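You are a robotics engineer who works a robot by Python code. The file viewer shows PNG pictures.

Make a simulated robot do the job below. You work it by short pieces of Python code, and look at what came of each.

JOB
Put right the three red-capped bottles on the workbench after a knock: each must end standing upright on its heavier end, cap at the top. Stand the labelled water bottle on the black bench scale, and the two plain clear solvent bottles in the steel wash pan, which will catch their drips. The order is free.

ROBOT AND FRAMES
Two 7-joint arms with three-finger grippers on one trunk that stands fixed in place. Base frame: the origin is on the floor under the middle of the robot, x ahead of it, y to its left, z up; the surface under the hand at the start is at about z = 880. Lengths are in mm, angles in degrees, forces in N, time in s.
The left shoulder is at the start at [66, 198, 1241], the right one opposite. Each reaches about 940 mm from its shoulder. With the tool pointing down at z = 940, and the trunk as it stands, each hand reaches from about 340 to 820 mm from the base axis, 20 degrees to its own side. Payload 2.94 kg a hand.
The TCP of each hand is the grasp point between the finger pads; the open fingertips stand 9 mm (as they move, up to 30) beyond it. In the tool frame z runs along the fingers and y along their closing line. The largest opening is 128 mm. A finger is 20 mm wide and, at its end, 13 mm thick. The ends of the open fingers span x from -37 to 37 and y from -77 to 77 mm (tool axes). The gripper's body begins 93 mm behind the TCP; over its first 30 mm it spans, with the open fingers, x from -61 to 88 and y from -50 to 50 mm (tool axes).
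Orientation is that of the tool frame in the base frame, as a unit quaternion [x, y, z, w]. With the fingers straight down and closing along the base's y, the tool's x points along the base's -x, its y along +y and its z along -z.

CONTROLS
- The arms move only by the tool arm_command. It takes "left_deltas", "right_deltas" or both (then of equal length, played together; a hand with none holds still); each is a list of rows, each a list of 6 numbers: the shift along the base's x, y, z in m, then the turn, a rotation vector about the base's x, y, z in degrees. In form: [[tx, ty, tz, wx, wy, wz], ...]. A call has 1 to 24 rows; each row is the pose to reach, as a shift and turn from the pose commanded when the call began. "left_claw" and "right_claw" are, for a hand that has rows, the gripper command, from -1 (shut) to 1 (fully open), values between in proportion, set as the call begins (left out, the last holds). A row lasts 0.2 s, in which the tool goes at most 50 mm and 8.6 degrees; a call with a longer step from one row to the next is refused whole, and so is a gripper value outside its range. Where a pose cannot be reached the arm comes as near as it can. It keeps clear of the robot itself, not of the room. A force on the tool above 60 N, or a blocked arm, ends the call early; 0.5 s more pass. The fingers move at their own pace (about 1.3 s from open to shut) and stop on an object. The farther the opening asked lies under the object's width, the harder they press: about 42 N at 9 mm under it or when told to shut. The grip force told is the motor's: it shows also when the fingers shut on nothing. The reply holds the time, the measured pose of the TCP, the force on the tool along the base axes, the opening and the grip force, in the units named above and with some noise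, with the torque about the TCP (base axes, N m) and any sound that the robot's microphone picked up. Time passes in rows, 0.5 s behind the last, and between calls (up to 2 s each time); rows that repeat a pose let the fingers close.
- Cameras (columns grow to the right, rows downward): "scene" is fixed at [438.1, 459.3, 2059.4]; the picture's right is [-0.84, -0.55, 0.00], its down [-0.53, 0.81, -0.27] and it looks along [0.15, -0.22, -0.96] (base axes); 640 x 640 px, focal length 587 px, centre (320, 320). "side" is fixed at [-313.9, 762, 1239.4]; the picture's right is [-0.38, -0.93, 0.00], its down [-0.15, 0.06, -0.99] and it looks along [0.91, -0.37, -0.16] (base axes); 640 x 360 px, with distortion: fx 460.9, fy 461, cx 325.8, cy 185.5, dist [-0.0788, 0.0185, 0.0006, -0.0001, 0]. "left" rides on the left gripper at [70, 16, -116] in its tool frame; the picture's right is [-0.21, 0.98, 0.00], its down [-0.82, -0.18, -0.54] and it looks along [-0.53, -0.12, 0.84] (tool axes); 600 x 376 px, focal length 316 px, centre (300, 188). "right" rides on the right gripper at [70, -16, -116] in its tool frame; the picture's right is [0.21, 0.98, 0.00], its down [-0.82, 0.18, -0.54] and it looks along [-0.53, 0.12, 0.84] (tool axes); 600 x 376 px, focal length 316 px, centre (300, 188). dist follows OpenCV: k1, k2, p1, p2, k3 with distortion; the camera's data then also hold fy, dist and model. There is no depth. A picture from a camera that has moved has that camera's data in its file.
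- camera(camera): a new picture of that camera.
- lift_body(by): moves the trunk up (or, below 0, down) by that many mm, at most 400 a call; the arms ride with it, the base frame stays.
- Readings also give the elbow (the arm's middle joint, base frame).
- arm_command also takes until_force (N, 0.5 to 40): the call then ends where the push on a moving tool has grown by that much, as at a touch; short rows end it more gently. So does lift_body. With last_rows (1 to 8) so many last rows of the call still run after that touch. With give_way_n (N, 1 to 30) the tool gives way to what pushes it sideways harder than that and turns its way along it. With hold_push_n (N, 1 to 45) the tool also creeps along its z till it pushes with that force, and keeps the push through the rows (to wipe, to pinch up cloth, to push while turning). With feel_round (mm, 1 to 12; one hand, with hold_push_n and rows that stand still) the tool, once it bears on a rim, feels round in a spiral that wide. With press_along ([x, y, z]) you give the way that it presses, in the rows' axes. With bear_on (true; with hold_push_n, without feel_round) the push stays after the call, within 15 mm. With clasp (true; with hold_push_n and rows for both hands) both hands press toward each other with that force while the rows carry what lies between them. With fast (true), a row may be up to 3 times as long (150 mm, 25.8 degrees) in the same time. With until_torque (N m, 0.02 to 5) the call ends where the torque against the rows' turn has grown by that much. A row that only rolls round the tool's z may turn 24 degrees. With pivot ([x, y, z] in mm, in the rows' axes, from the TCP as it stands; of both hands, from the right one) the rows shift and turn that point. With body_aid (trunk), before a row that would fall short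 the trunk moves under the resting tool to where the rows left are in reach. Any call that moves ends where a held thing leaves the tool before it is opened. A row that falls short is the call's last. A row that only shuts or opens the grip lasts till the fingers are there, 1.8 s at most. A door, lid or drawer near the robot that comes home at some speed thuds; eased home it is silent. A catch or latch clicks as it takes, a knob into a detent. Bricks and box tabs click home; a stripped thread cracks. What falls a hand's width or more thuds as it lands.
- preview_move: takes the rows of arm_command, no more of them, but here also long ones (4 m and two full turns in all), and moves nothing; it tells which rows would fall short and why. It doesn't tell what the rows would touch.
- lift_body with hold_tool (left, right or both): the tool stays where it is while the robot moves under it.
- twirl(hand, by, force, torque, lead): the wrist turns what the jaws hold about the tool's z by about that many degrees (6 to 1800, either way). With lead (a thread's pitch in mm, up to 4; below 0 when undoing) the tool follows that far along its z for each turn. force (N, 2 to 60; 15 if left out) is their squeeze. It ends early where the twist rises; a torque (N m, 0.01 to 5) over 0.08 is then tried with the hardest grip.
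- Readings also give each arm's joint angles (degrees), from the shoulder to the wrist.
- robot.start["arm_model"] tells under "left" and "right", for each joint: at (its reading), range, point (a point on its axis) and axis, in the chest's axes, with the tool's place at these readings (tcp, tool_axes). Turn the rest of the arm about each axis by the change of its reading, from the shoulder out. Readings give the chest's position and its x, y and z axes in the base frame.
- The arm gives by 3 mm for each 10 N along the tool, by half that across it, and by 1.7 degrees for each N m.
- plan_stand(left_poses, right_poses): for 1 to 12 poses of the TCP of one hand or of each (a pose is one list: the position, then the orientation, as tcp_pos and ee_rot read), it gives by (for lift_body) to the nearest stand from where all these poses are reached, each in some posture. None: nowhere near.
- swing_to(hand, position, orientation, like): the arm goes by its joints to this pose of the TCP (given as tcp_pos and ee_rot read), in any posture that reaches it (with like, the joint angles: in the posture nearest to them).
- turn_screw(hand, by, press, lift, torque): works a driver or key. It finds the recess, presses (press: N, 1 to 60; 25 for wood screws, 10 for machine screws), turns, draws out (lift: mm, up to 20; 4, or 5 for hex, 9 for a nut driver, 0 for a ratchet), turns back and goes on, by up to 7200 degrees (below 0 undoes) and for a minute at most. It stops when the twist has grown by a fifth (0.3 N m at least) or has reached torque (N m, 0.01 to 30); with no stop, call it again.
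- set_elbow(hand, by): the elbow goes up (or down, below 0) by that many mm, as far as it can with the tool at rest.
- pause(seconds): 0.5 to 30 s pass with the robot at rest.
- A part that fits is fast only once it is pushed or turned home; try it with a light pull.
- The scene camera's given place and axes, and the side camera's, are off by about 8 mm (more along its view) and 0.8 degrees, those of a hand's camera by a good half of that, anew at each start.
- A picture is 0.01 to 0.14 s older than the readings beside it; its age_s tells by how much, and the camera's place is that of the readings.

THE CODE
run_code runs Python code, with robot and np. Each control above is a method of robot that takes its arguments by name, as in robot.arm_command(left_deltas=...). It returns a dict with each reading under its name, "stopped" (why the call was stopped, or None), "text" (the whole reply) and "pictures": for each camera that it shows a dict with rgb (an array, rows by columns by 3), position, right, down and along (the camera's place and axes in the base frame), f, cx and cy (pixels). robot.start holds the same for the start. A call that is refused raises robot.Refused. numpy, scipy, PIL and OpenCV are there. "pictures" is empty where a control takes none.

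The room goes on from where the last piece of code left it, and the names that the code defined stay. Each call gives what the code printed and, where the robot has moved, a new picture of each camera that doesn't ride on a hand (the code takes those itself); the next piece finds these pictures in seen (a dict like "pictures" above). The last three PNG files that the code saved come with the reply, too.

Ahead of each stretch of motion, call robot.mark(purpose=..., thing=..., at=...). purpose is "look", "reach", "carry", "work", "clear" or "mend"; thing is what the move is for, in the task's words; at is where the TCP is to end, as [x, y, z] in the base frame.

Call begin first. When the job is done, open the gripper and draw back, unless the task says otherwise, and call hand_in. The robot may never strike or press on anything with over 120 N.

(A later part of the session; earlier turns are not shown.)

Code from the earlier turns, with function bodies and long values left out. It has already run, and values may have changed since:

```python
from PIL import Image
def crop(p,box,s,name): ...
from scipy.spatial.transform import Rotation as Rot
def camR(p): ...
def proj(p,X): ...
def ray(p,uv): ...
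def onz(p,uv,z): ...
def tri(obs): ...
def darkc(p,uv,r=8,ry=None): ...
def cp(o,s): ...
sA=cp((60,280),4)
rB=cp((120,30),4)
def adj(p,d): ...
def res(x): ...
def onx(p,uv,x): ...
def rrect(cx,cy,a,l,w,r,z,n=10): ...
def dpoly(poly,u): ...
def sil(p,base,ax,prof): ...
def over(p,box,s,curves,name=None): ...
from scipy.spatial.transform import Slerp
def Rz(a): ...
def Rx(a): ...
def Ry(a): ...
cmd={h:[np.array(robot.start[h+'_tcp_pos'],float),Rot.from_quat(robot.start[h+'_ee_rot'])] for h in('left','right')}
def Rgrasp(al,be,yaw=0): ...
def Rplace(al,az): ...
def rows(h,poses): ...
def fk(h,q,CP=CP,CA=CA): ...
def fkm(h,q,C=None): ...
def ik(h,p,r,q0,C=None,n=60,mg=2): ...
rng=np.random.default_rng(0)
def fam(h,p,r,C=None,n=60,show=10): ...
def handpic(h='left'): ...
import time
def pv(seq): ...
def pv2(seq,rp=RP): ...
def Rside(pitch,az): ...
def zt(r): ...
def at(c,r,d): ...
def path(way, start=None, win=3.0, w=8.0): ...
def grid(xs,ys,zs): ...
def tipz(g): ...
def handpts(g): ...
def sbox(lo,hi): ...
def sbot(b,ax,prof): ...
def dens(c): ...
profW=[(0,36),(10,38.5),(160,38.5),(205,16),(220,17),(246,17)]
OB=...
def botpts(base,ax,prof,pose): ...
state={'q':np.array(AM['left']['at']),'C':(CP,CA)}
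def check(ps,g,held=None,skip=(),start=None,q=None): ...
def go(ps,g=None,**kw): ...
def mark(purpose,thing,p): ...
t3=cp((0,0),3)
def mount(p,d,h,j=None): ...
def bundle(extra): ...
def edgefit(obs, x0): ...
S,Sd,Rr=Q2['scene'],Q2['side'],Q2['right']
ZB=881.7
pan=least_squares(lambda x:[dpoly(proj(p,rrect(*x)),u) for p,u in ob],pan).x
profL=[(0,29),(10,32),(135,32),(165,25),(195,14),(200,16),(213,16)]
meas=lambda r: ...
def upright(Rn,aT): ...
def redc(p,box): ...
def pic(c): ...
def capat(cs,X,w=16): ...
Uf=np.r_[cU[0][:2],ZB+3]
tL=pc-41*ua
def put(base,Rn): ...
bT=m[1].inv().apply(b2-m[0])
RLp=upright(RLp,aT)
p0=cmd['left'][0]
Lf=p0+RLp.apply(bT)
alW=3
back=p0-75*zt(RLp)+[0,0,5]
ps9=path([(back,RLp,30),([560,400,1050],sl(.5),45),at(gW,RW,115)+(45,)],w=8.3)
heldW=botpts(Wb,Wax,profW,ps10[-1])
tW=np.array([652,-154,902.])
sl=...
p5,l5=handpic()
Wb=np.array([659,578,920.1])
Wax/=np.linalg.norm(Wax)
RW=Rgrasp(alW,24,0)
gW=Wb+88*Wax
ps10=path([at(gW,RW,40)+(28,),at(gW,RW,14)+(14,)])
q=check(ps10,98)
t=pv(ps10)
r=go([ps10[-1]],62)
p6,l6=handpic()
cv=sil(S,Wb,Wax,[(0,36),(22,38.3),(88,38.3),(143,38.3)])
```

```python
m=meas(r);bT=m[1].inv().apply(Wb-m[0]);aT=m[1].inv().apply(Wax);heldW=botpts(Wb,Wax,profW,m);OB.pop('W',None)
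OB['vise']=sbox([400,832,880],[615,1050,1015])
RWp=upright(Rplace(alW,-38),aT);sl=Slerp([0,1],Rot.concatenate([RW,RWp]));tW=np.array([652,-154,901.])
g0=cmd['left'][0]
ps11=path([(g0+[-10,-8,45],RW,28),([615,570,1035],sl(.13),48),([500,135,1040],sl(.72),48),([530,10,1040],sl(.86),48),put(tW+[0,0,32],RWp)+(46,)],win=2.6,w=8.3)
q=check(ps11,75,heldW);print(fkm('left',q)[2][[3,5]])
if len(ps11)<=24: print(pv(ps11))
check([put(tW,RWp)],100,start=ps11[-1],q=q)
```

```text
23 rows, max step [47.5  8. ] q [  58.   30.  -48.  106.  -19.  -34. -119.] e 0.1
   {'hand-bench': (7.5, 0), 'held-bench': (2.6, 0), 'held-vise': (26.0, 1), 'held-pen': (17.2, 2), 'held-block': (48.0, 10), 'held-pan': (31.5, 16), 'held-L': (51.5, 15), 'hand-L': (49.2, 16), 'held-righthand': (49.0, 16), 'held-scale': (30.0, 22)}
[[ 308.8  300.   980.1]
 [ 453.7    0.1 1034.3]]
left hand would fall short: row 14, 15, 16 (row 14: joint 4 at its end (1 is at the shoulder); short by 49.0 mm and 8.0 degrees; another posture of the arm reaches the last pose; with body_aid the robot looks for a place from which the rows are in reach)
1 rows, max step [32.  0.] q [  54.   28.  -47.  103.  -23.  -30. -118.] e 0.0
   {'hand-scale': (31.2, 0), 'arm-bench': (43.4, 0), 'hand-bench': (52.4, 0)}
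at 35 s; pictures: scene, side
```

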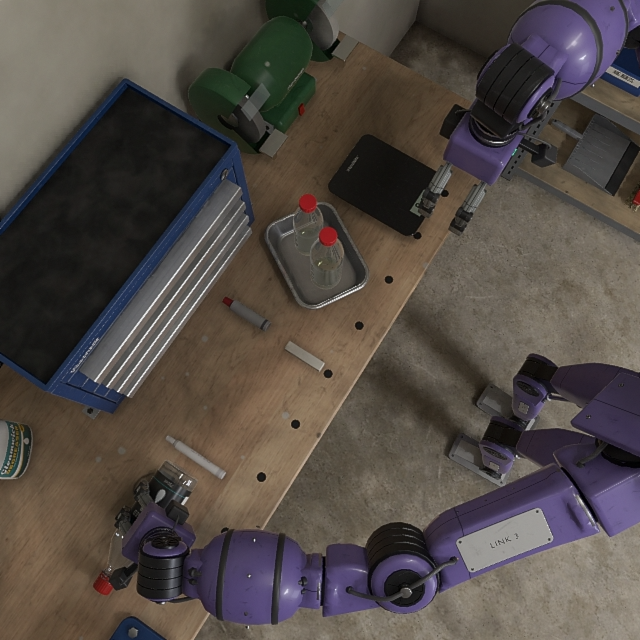

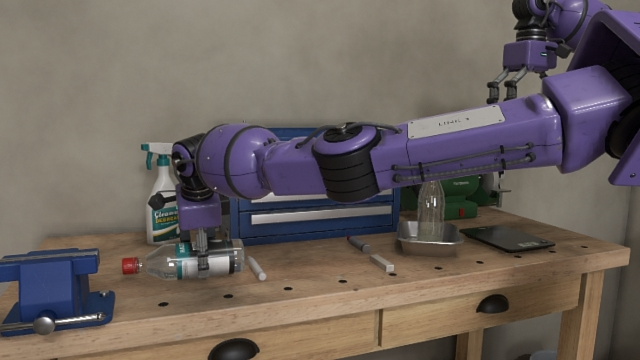

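```python
def qprof(ps):
    q=state['q'];o=[]
    for p,r_ in ps: q,e=ik('left',p,r_,q,state['C']);o.append(q)
    o=np.array(o);return o
cands={}
for nm,(az,f0,f1,f2,x2,z2) in {'a':(-38,.03,.19,.84,510,1035),'b':(-42,.03,.19,.84,512,1030),'c':(-42,.03,.19,.9,515,1030)}.items():
    RWp=upright(Rplace(alW,az),aT);sl=Slerp([0,1],Rot.concatenate([RW,RWp]))
    ps=path([(g0+[-10,-8,45],sl(f0),28),([620,565,1035],sl(f1),48),([x2,130,z2],sl(f2),48),([x2+22,10,z2+8],RWp,48),put(tW+[0,0,32],RWp)+(47,)],win=2.5,w=8.35)
    print(nm);q=check(ps,75,heldW);o=qprof(ps);print(o[:,3].max(),np.abs(np.diff(o,axis=0)).max(0))
    print(pv(ps[-24:]));cands[nm]=(ps,RWp)
```

```text
a
23 rows, max step [47.7  8.4] q [  54.   26.  -44.  106.  -15.  -32. -128.] e 0.0
   {'hand-bench': (7.6, 0), 'held-bench': (2.7, 0), 'held-vise': (28.3, 0), 'held-pen': (17.1, 2), 'held-block': (38.8, 11), 'held-pan': (20.3, 15), 'held-L': (48.7, 15), 'hand-L': (44.3, 16), 'held-righthand': (30.9, 16), 'held-scale': (30.0, 22)}
140.52304769892368 [11.9  5.8  7.1 14.1 11.6  7.6  5.1]
every row is in reach
b
23 rows, max step [48.1  8.5] q [  55.   28.  -43.  105.   -8.  -28. -133.] e 0.0
   {'hand-bench': (7.6, 0), 'held-bench': (2.7, 0), 'held-vise': (28.4, 0), 'held-pen': (17.3, 2), 'held-block': (35.7, 11), 'held-pan': (15.0, 16), 'held-L': (46.7, 15), 'hand-L': (40.6, 16), 'held-righthand': (36.5, 16), 'held-scale': (30.0, 22), 'arm-bench': (59.5, 22)}
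138.23889115111768 [11.9  5.8  7.2 14.  10.9  7.6  4.9]
every row is in reach
c
24 rows, max step [47.6  8.5] q [  53.   26.  -41.  105.   -5.  -27. -138.] e 0.0
   {'hand-bench': (7.6, 0), 'held-bench': (2.7, 0), 'held-vise': (28.4, 0), 'held-pen': (17.2, 2), 'held-block': (34.8, 12), 'held-pan': (14.6, 16), 'held-L': (44.7, 16), 'hand-L': (37.6, 17), 'held-righthand': (35.8, 17), 'held-scale': (30.0, 23), 'arm-bench': (58.3, 23)}
135.41037939338315 [11.7  5.8  6.8 13.9  9.8  7.5  4.7]
every row is in reach
at 35 s; pictures: scene, side
```

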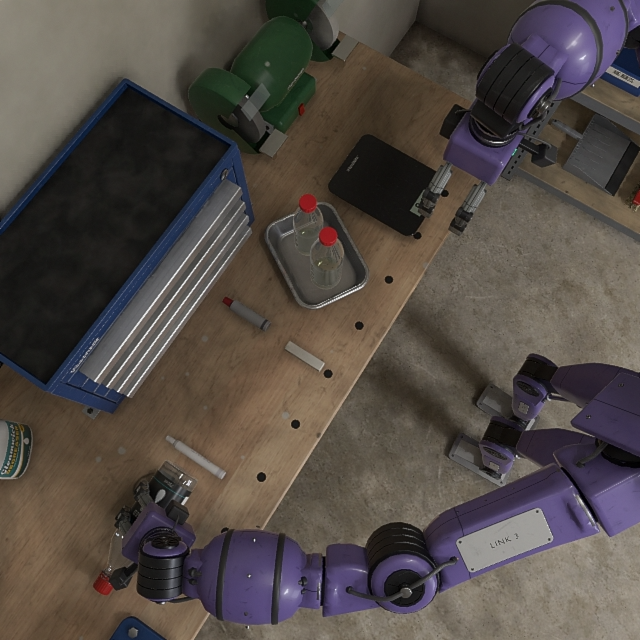

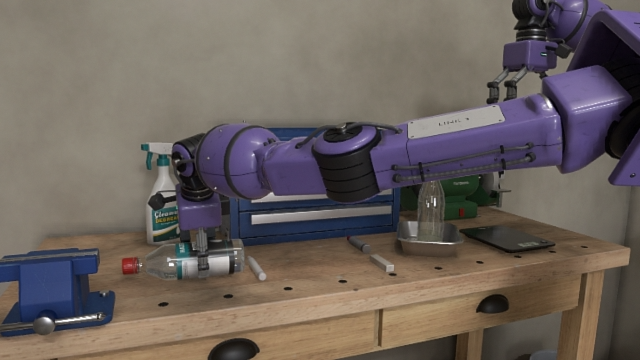

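```python
RWp=upright(Rplace(alW,-40),aT);sl=Slerp([0,1],Rot.concatenate([RW,RWp]));hp=handpts(75);hw=heldW[::2]
def mk(x):
    return path([(g0+[-10,-6,45],sl(.02),28),([620,565,1035],sl(.18),48),([x[0],130,x[1]],Rz(x[3])*sl(x[2]/100),48),([x[4],10,x[5]],Rz(x[7])*sl(x[6]/100),48),put(tW+[0,0,32],RWp)+(47,)],win=2.5,w=8.2)
def score(x):
    ps=mk(x)
    if len(ps)>24:return -50
    d=99
    for a,b in zip(ps[9:20],ps[10:21]):
        for p,r_ in(b,((a[0]+b[0])/2,Rot.concatenate([a[1],b[1]]).mean())):
            X=r_.apply(np.vstack([hp[:100],hw]))+p
            d=min(d,OB['pan'](X).min(),OB['righthand'](X).min(),OB['block'](X).min(),np.hypot(*(X[X[:,2]<1110,:2]-Lf[:2]).T).min()-32-8)
    return d-3*max(0,qprof(ps[:19])[:,3].max()-137)
x=np.array([508,1042,78,-12,535,1042,90,-8.]);sc=score(x);t0=time.time()
while time.time()-t0<25:
    y=x+rng.normal(size=8)*[4,4,2,3,4,4,2,3];y[6]=min(y[6],100);s_=score(y)
    if s_>sc:x,sc=y,s_
print(x,sc);ps11=mk(x);q=check(ps11,75,heldW);o=qprof(ps11);print(o[:,3].max(),np.abs(np.diff(o,axis=0)).max(0));print(pv(ps11))
for p,r_ in ps11[8:]:print(p,np.round(zt(r_),2).tolist(),np.round(r_.apply(aT),2).tolist())
```

```text
[ 462.5 1032.    66.7  -33.4  498.9 1018.    84.2  -22.8] 55.2299356859192
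24 rows, max step [48.1  8.4] q [  45.   13.  -28.  105.    9.  -30. -168.] e 0.0
   {'hand-bench': (7.7, 0), 'held-bench': (2.8, 0), 'held-vise': (27.7, 1), 'held-pen': (18.3, 2), 'held-block': (56.3, 10), 'held-righthand': (55.9, 17), 'held-scale': (22.7, 19), 'held-pan': (58.2, 18), 'arm-bench': (57.5, 23)}
137.22182155709748 [11.9  9.4  7.4 14.3  9.6  7.3  6.4]
every row is in reach
[ 564.8  412.6 1034. ] [0.77, -0.25, -0.59] [0.5, 0.75, 0.43]
[ 549.8  371.1 1033.7] [0.78, -0.32, -0.54] [0.55, 0.68, 0.49]
[ 534.7  329.5 1033.4] [0.78, -0.4, -0.49] [0.58, 0.59, 0.56]
[ 519.7  288.  1033.1] [0.76, -0.48, -0.44] [0.6, 0.51, 0.62]
[ 504.7  246.4 1032.8] [0.74, -0.55, -0.39] [0.6, 0.42, 0.68]
[ 489.6  204.9 1032.5] [0.7, -0.63, -0.35] [0.59, 0.33, 0.74]
[ 475.9  163.1 1032. ] [0.65, -0.69, -0.32] [0.56, 0.24, 0.8]
[ 472.   119.7 1029.8] [0.62, -0.74, -0.28] [0.49, 0.17, 0.85]
[ 479.5   74.3 1025.5] [0.61, -0.76, -0.22] [0.41, 0.13, 0.9]
[ 496.4   29.5 1021. ] [0.62, -0.76, -0.17] [0.31, 0.11, 0.95]
[ 520.5  -10.9 1019. ] [0.64, -0.75, -0.14] [0.23, 0.09, 0.97]
[ 551.4  -47.1 1019.3] [0.68, -0.73, -0.12] [0.16, 0.07, 0.98]
[ 583.8  -82.4 1020.1] [0.71, -0.7, -0.1] [0.1, 0.04, 0.99]
[ 614.5 -115.9 1020.9] [0.74, -0.67, -0.08] [0.05, 0.02, 1.0]
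[ 634.2 -137.3 1021.4] [0.76, -0.65, -0.06] [0.01, 0.01, 1.0]
[ 641.3 -145.  1021.6] [0.76, -0.64, -0.05] [-0.0, -0.0, 1.0]
at 35 s; pictures: scene, side
```

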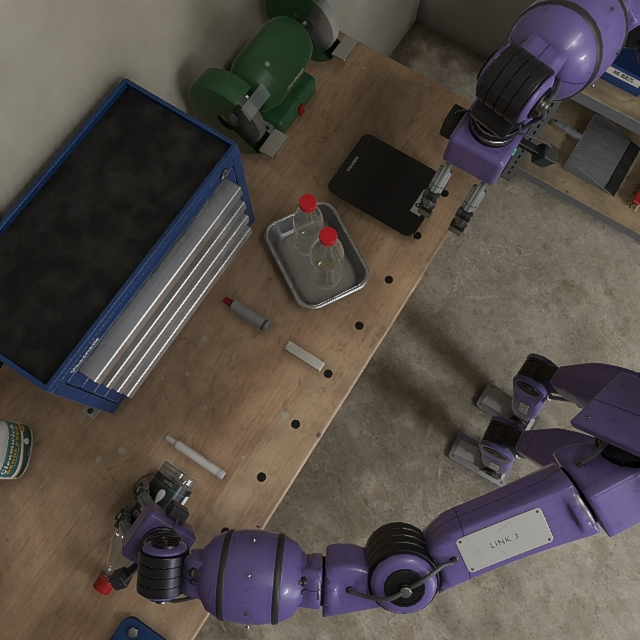

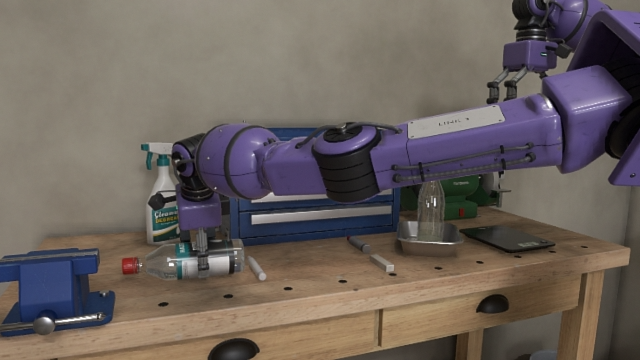

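```python
for x in ([492,1038,71,-19,522,1034,85,-11],[498,1040,70,-16,526,1036,84,-8],[505,1044,68,-13,530,1040,82,-6]):
    ps=mk(np.array(x,float));q=check(ps,75,heldW);o=qprof(ps);print(o[:,3].max());print(pv(ps));cands[x[0]]=ps
```

```text
23 rows, max step [48.2  8.3] q [  51.   23.  -38.  105.   -5.  -29. -143.] e 0.0
   {'hand-bench': (7.7, 0), 'held-bench': (2.8, 0), 'held-vise': (27.6, 1), 'held-pen': (18.3, 2), 'held-block': (49.2, 10), 'held-pan': (43.2, 16), 'held-L': (56.1, 15), 'hand-L': (54.5, 16), 'held-righthand': (52.3, 16), 'held-scale': (30.0, 22), 'arm-bench': (58.5, 22)}
139.6876190453053
every row is in reach
23 rows, max step [47.2  8.2] q [  53.   25.  -41.  106.   -8.  -29. -136.] e 0.2
   {'hand-bench': (7.5, 0), 'held-bench': (2.6, 0), 'held-vise': (27.6, 1), 'held-pen': (18.0, 2), 'held-block': (49.8, 11), 'held-pan': (40.1, 16), 'held-L': (51.1, 15), 'hand-L': (50.6, 16), 'held-righthand': (55.2, 16), 'held-scale': (30.0, 22), 'arm-bench': (59.6, 22)}
141.01936068058808
every row is in reach
23 rows, max step [47.4  7.9] q [  55.   28.  -44.  106.  -12.  -30. -129.] e 0.2
   {'hand-bench': (7.5, 0), 'held-bench': (2.6, 0), 'held-vise': (27.5, 1), 'held-pen': (17.8, 2), 'held-block': (51.7, 11), 'held-pan': (39.1, 16), 'held-L': (44.2, 15), 'hand-L': (47.4, 16), 'held-righthand': (59.5, 17), 'held-scale': (30.0, 22)}
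142.0
every row is in reach
at 35 s; pictures: scene, side
```

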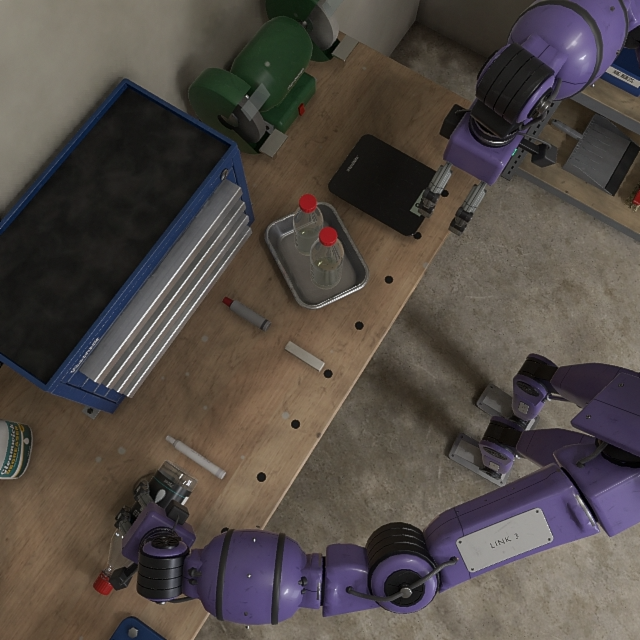

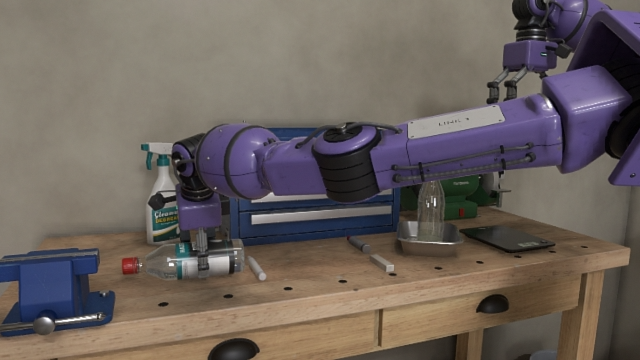

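```python
ps11=cands[492]
mark('carry','labelled water bottle, upright onto the black bench scale',put(tW,RWp)[0])
r=go(ps11)
m=meas(r);b_=m[0]+m[1].apply(bT);a_=m[1].apply(aT)
cs=[pic('scene'),pic('side'),handpic('right')[1],handpic('left')[1]]
cv=sil(S,b_,a_,[(0,36),(22,38.3),(88,38.3),(143,38.3),(220,17),(246,17)])
print(b_,np.round(a_,3).tolist(),b_+233*a_)
A=over(cs[0],(310,80,460,240),5,cv);B=over(cs[1],(430,110,580,270),5,cv);Image.fromarray(np.hstack([A,B])).save('a.png')
over(cs[2],(100,20,420,376),3,cv,'b.png');over(cs[3],(0,0,600,376),2,cv[:4],'c.png');
```

```text
t: 40.0
left_tcp_pos: [640.8, -146.3, 1021.7]
left_ee_rot: [0.682, -0.248, 0.646, 0.235]
left_force: [-0.5, 0.6, -5.8]
left_ft_torque: [0.08, 0.08, 0.01]
left_finger_gap: 74.3
left_grip_force: 42.2
left_joint angles: [50.2, 21.7, -36.6, 105.8, -3.2, -29.5, -145.7]
left_elbow: [271.0, 268.8, 940.1]
left joints allow a turn about the tool's z of: [100.0, -140.0]
chest position: [41.6, -0.3, 1251.1]
[ 651.7 -155.1  933.1] [-0.002, -0.002, 1.0] [ 651.2 -155.5 1166.1]
at 40 s; pictures: scene, side, a.png, b.png, c.png
```

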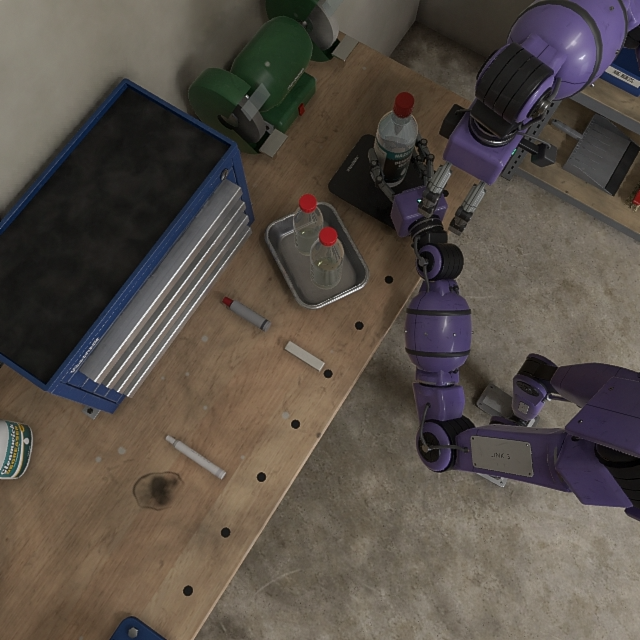

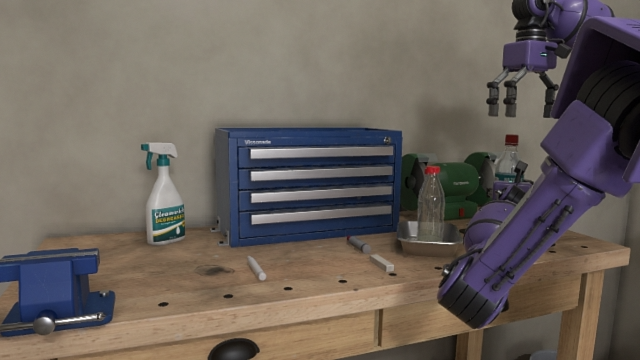

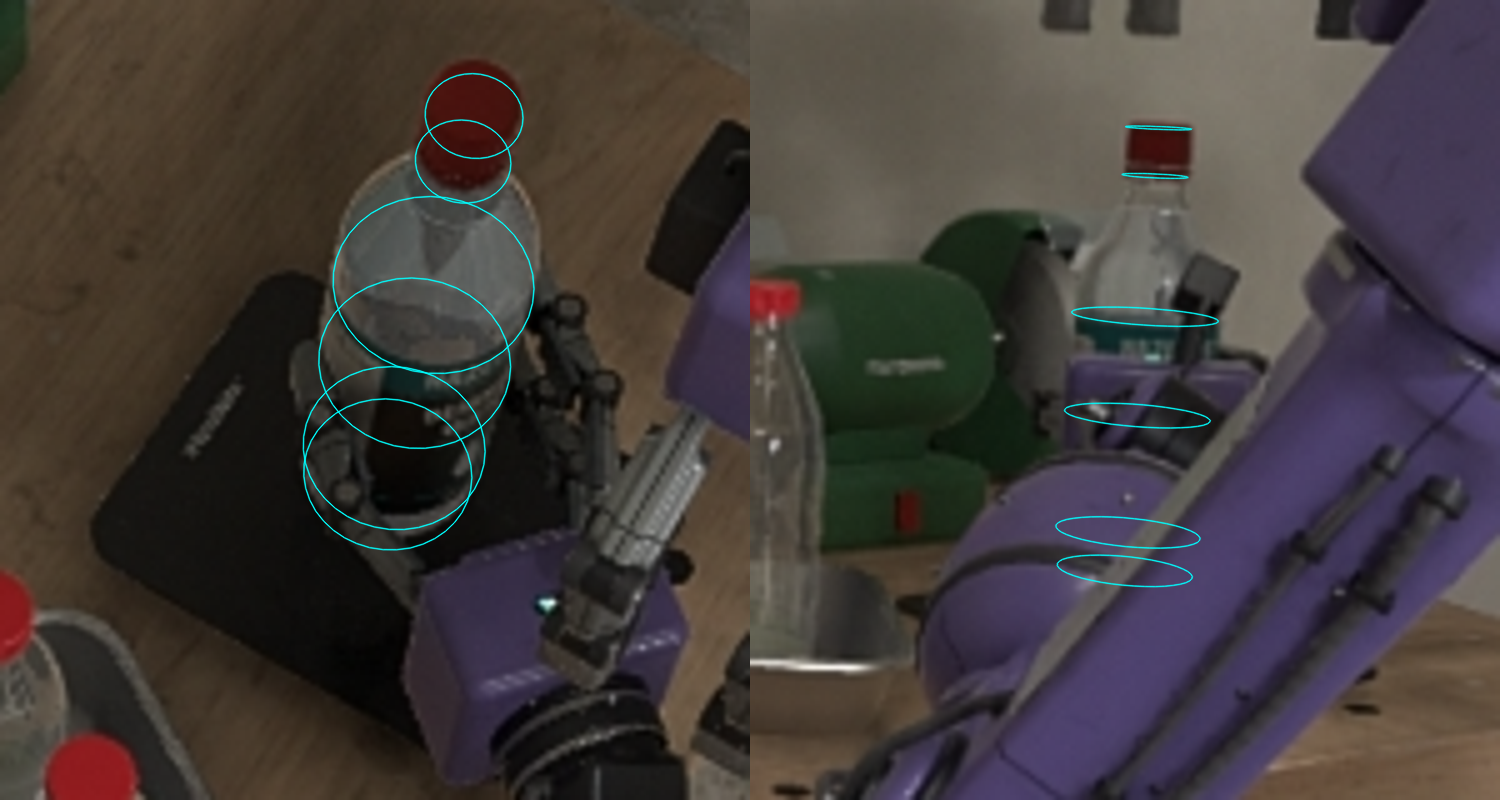

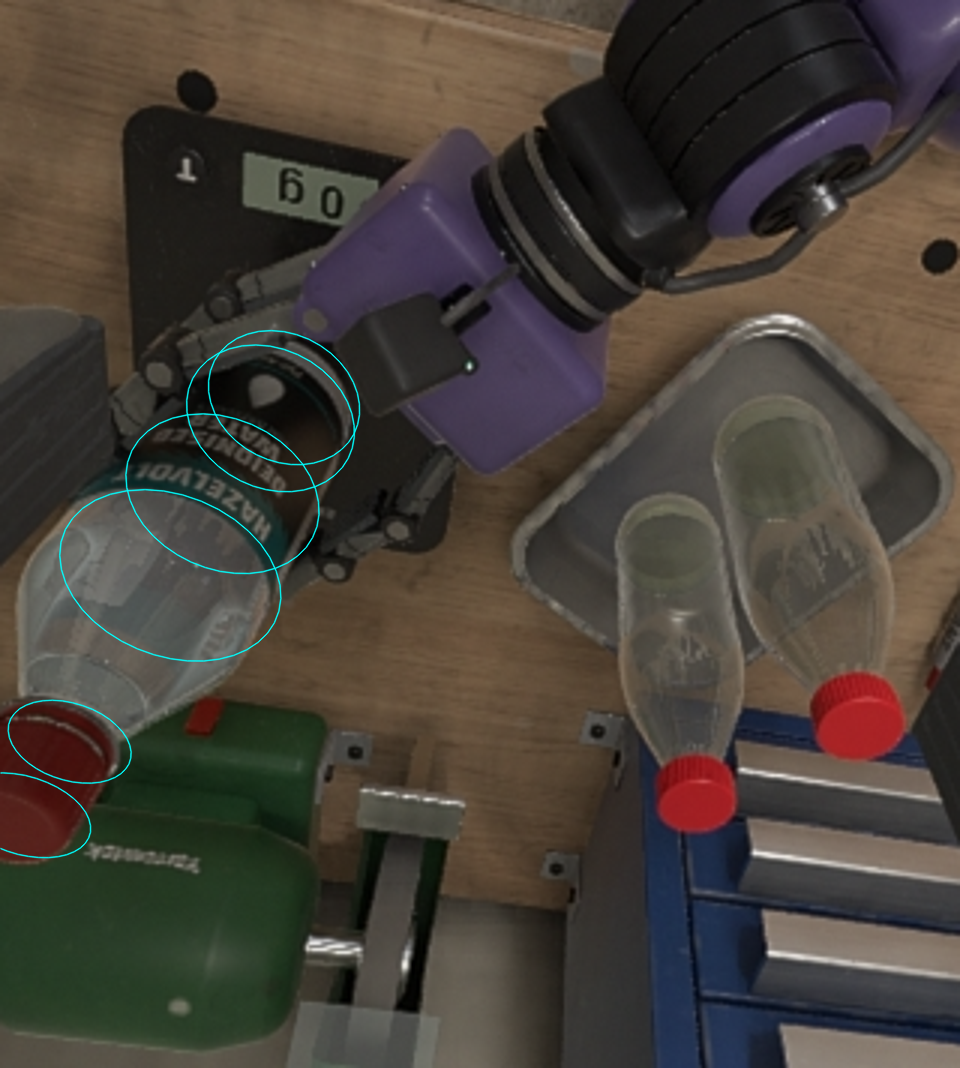

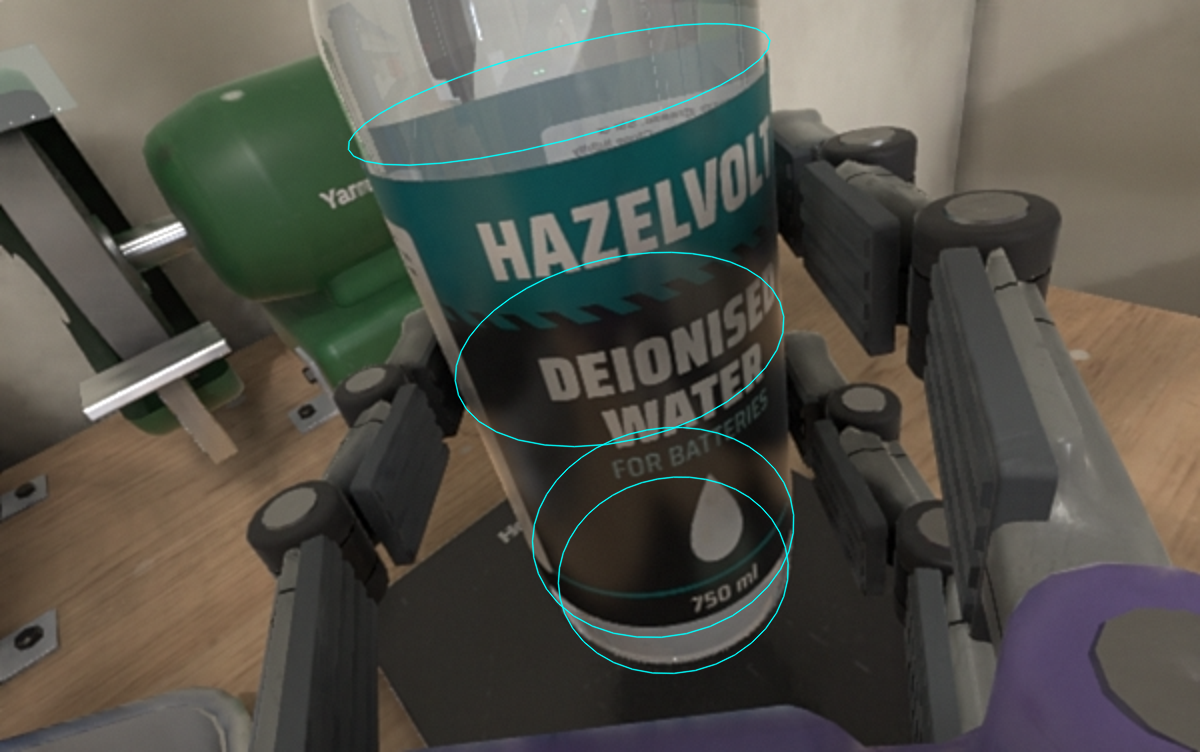

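```python
tW2=tW+[-2,2,0]
r=go([put(tW2+[0,0,z],RWp) for z in (27,22,17,12,8,5,3,1.5,0,-1.5,-3,-4.5,-6,-7.5,-9)],until_force=7)
print(put(tW2,RWp)[0])
over(handpic('right')[1],(100,20,420,376),3,[],'b.png');over(handpic('left')[1],(0,0,600,376),2,[],'c.png');
```

```text
t: 43.5
left_tcp_pos: [638.7, -143.8, 988.0]
left_ee_rot: [0.683, -0.247, 0.646, 0.234]
left_force: [0.7, 0.2, -2.6]
left_ft_torque: [0.07, 0.06, -0.08]
left_finger_gap: 74.3
left_grip_force: 41.7
left_joint angles: [47.4, 20.7, -36.9, 102.5, -6.4, -24.6, -144.9]
left_elbow: [253.4, 267.5, 926.1]
right_tcp_pos: [487.5, -35.8, 1236.3]
right_ee_rot: [0.0, 1.0, 0.0, 0.0]
right_force: [0.2, -0.1, 0.3]
right_ft_torque: [-0.01, -0.02, -0.03]
right_finger_gap: 127.8
right_grip_force: 0.2
right_joint angles: [121.7, 57.7, -60.9, 105.1, -68.6, 105.7, -100.3]
right_elbow: [398.3, -346.7, 1370.7]
left joints allow a turn about the tool's z of: [110.0, -150.0]
trunk travel left (down, up): [-457.0, 90.0]
chest position: [41.2, -0.2, 1251.0]
chest axes: [[0.9169, 0.0, -0.3992], [0.0, 1.0, 0.0], [0.3992, 0.0, 0.9169]]
stopped in row 15 (left hand): the force on the tool changed by as much as was asked; the commanded pose now lies on the row's line, as far along as the tool got
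[ 639.3 -143.   989.6]
at 43 s; pictures: scene, side, b.png, c.png
```

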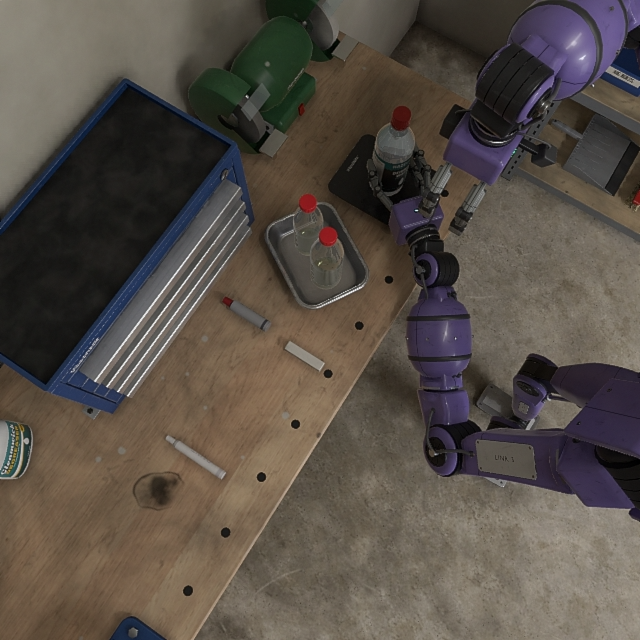

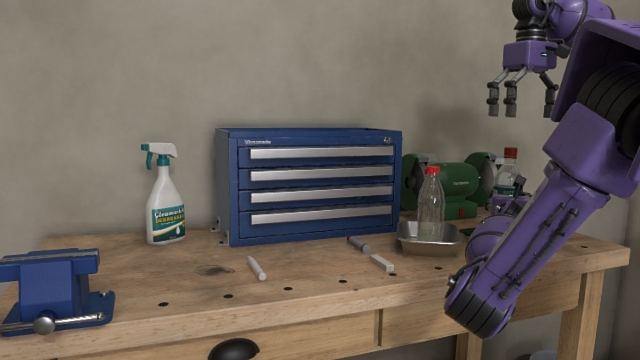

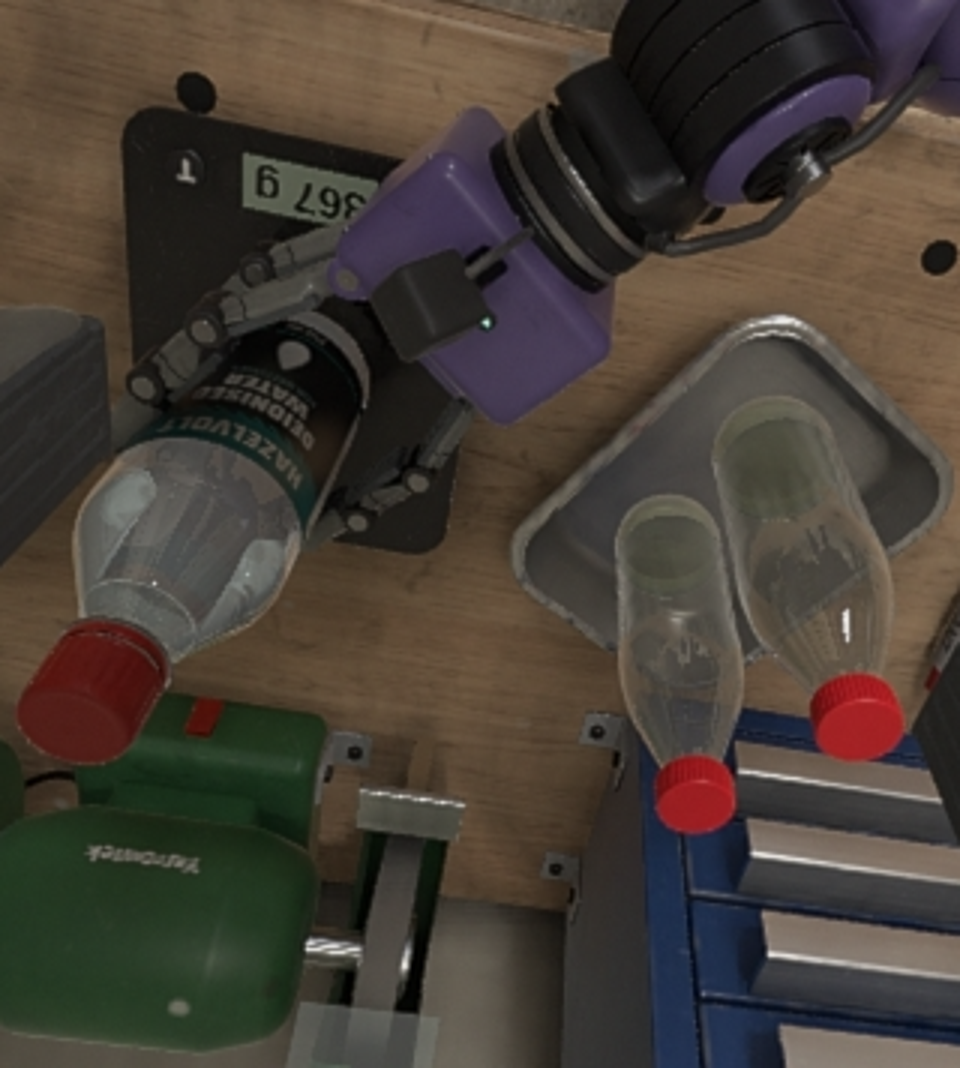

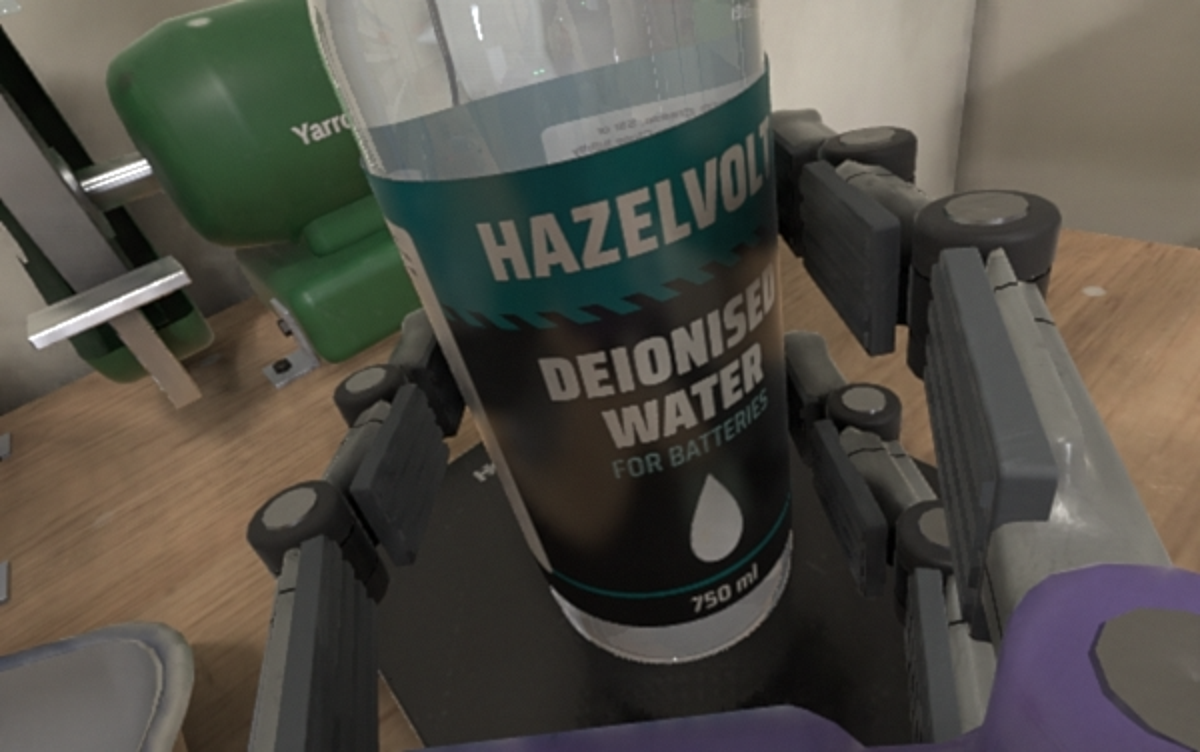

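```python
cmd['left'][1]=RWp;p0=cmd['left'][0];Wf=p0+RWp.apply(bT);OB['W']=sbot(Wf,[0,0,1],profW)
ps12=path([(p0-75*zt(RWp)+[0,0,15],RWp,28),(p0-140*zt(RWp)+[0,0,50],RWp,35)])
check(ps12,128);t=pv(ps12);print(t);assert t.startswith('every')
mark('clear','labelled water bottle on the bench scale',ps12[-1][0])
r=go([(p0,RWp)],128)
assert r['left_finger_gap']>115
r=go(ps12)
cs=[pic('scene'),pic('side'),handpic('right')[1],handpic('left')[1]]
cv=sil(S,Wf+[1,-3,0],[0,0,1],[(0,36),(246,17)])+sil(S,Uf,[0,0,1],[(0,27),(202,16.5)])+sil(S,tL,[0,0,1],[(0,29),(213,16)])+[rrect(*pan)]
over(cs[0],(240,90,470,330),5,cv,'a.png');over(cs[2],(100,20,440,320),4,cv,'b.png');over(cs[3],(0,0,600,376),2,[],'c.png');
```

```text
8 rows, max step [31.2  0. ] q [  35.   35.  -34.  131.   -2.  -35. -144.] e 0.1
   {'hand-bench': (51.4, 0), 'hand-scale': (30.2, 0), 'hand-W': (25.7, 0), 'arm-bench': (43.1, 0)}
every row is in reach
t: 44.4
left_tcp_pos: [638.6, -144.0, 987.6]
left_ee_rot: [0.682, -0.248, 0.647, 0.236]
left_force: [0.6, 0.3, -1.1]
left_mean force: [-0.02, -0.06, -0.78]
left_ft_torque: [0.05, 0.02, -0.01]
left_finger_gap: 127.3
left_grip_force: 0.2
left_joint angles: [47.4, 20.6, -36.9, 102.3, -6.5, -24.3, -144.8]
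left_elbow: [249.1, 266.0, 928.7]
left joints allow a turn about the tool's z of: [110.0, -150.0]
chest position: [41.0, -0.2, 1251.1]
t: 46.4
left_tcp_pos: [530.7, -52.6, 1044.4]
left_ee_rot: [0.683, -0.248, 0.645, 0.235]
left_force: [-0.6, 0.3, -1.2]
left_ft_torque: [0.01, -0.01, 0.02]
left_finger_gap: 127.3
left_grip_force: 0.2
left_joint angles: [35.0, 35.1, -33.9, 131.3, -2.9, -35.3, -143.8]
left_elbow: [184.2, 367.9, 937.9]
left joints allow a turn about the tool's z of: [100.0, -170.0]
chest position: [40.7, -0.6, 1250.8]
at 46 s; pictures: scene, side, a.png, b.png, c.png
```

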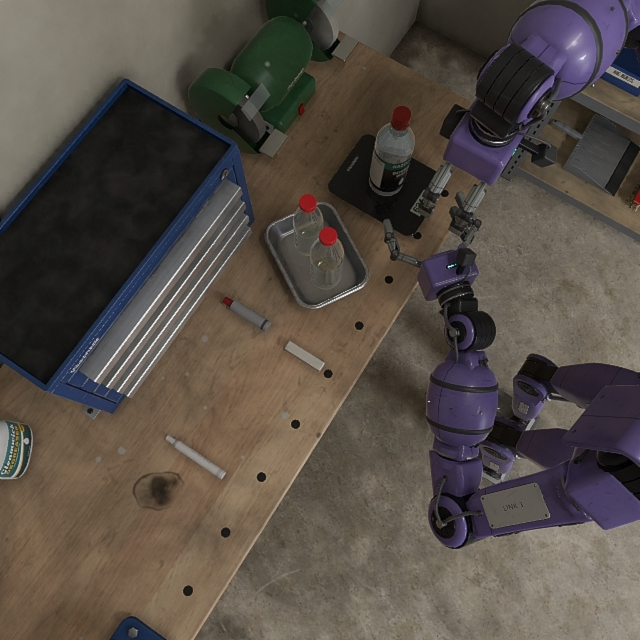

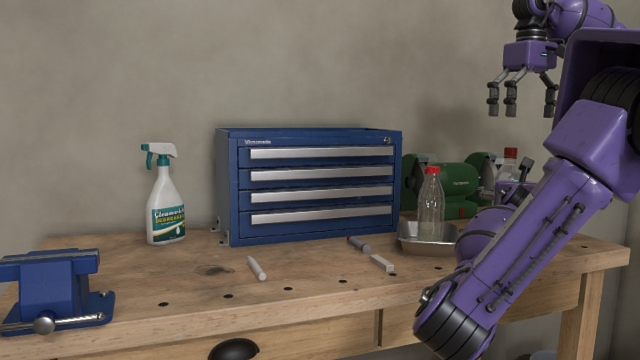

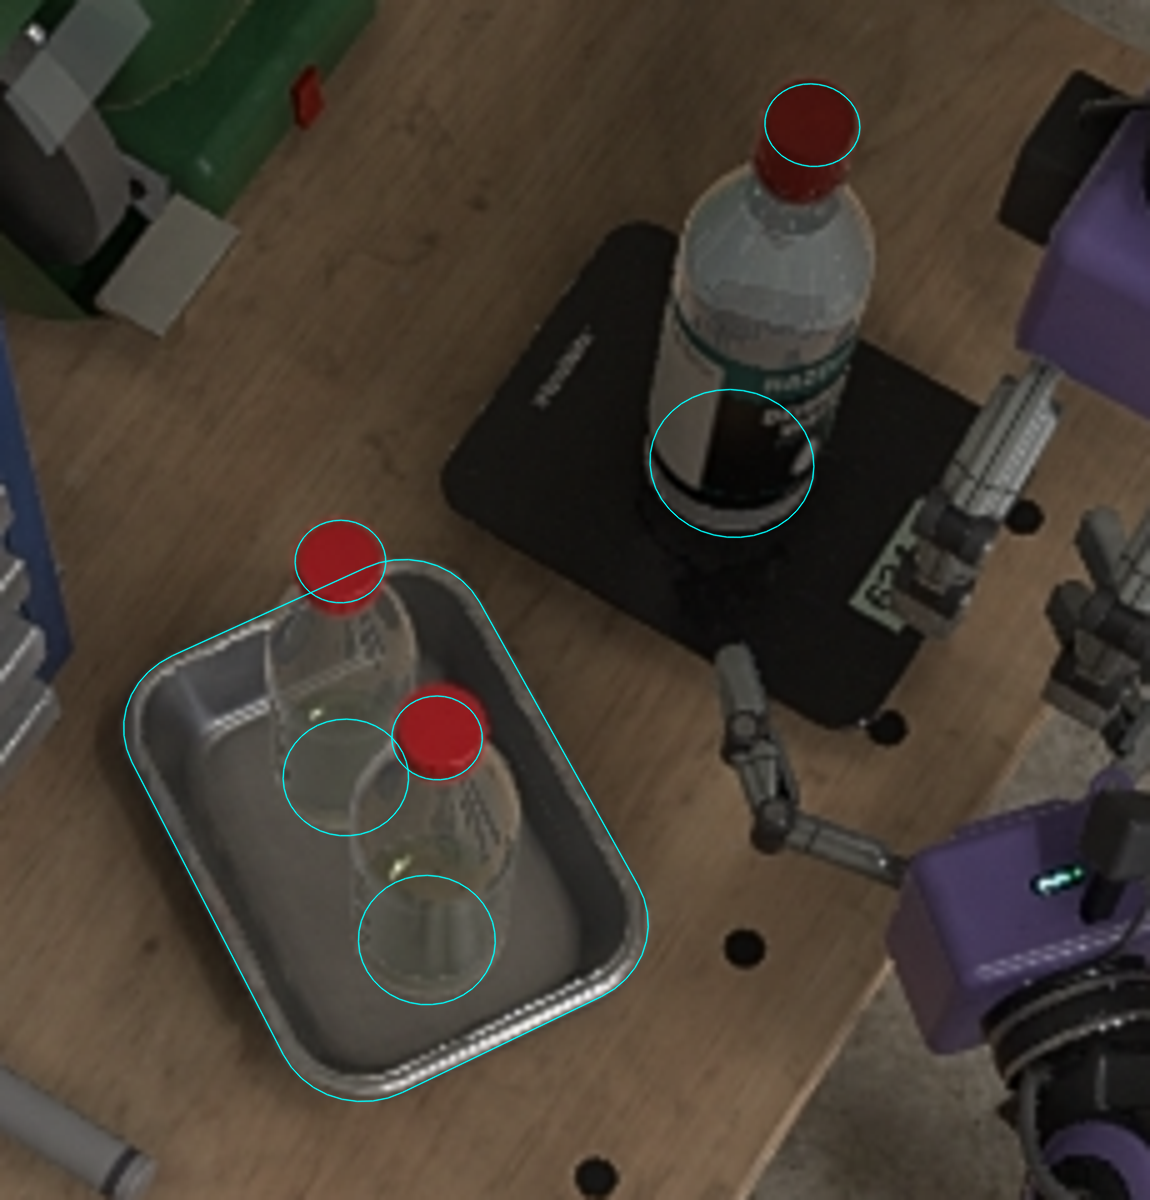

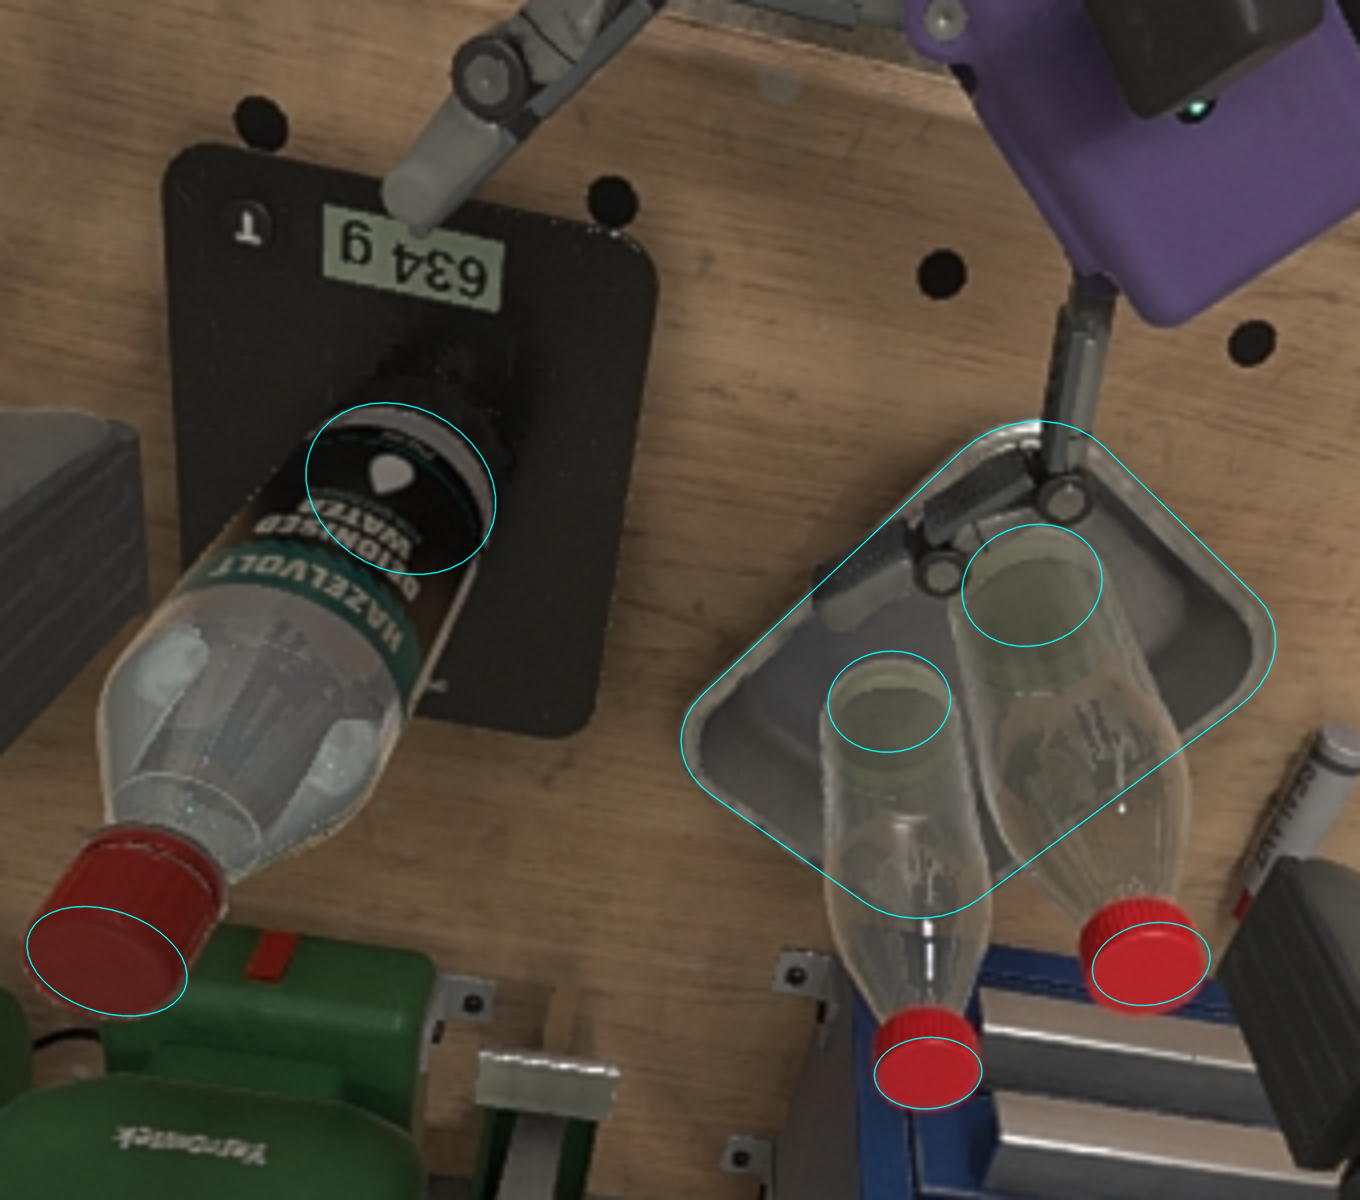

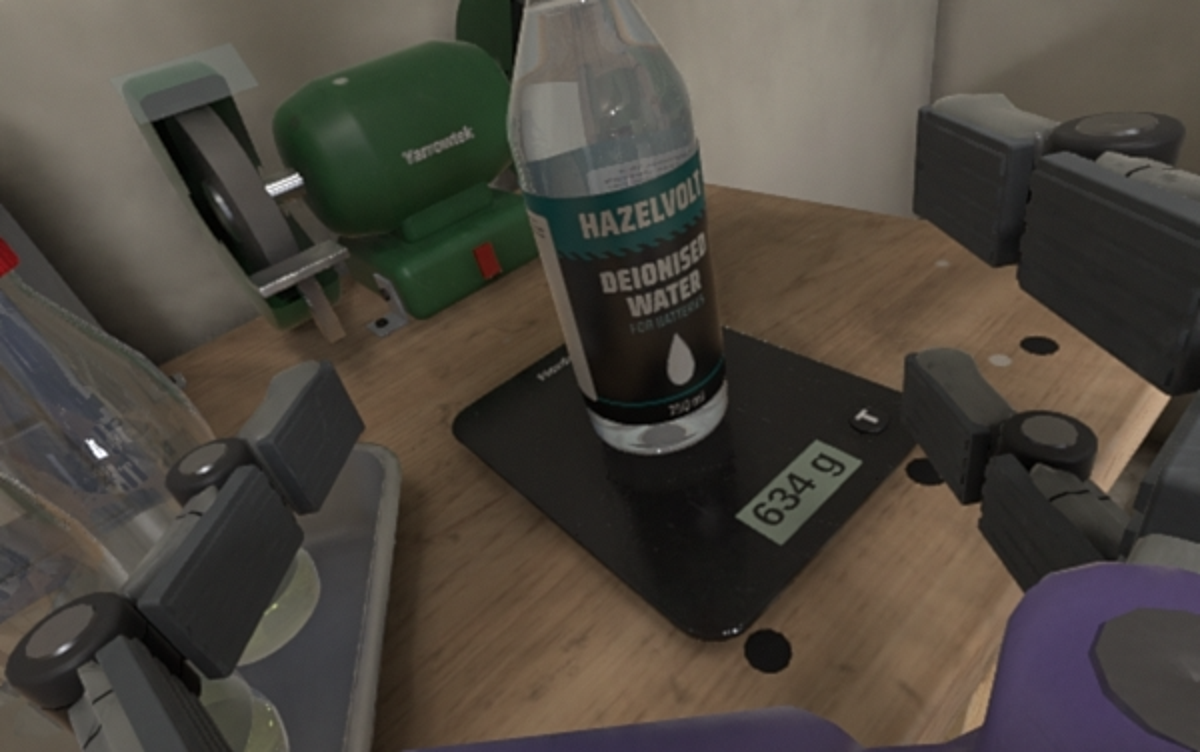

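Request:
hand_in()

```text
Handed in.
```

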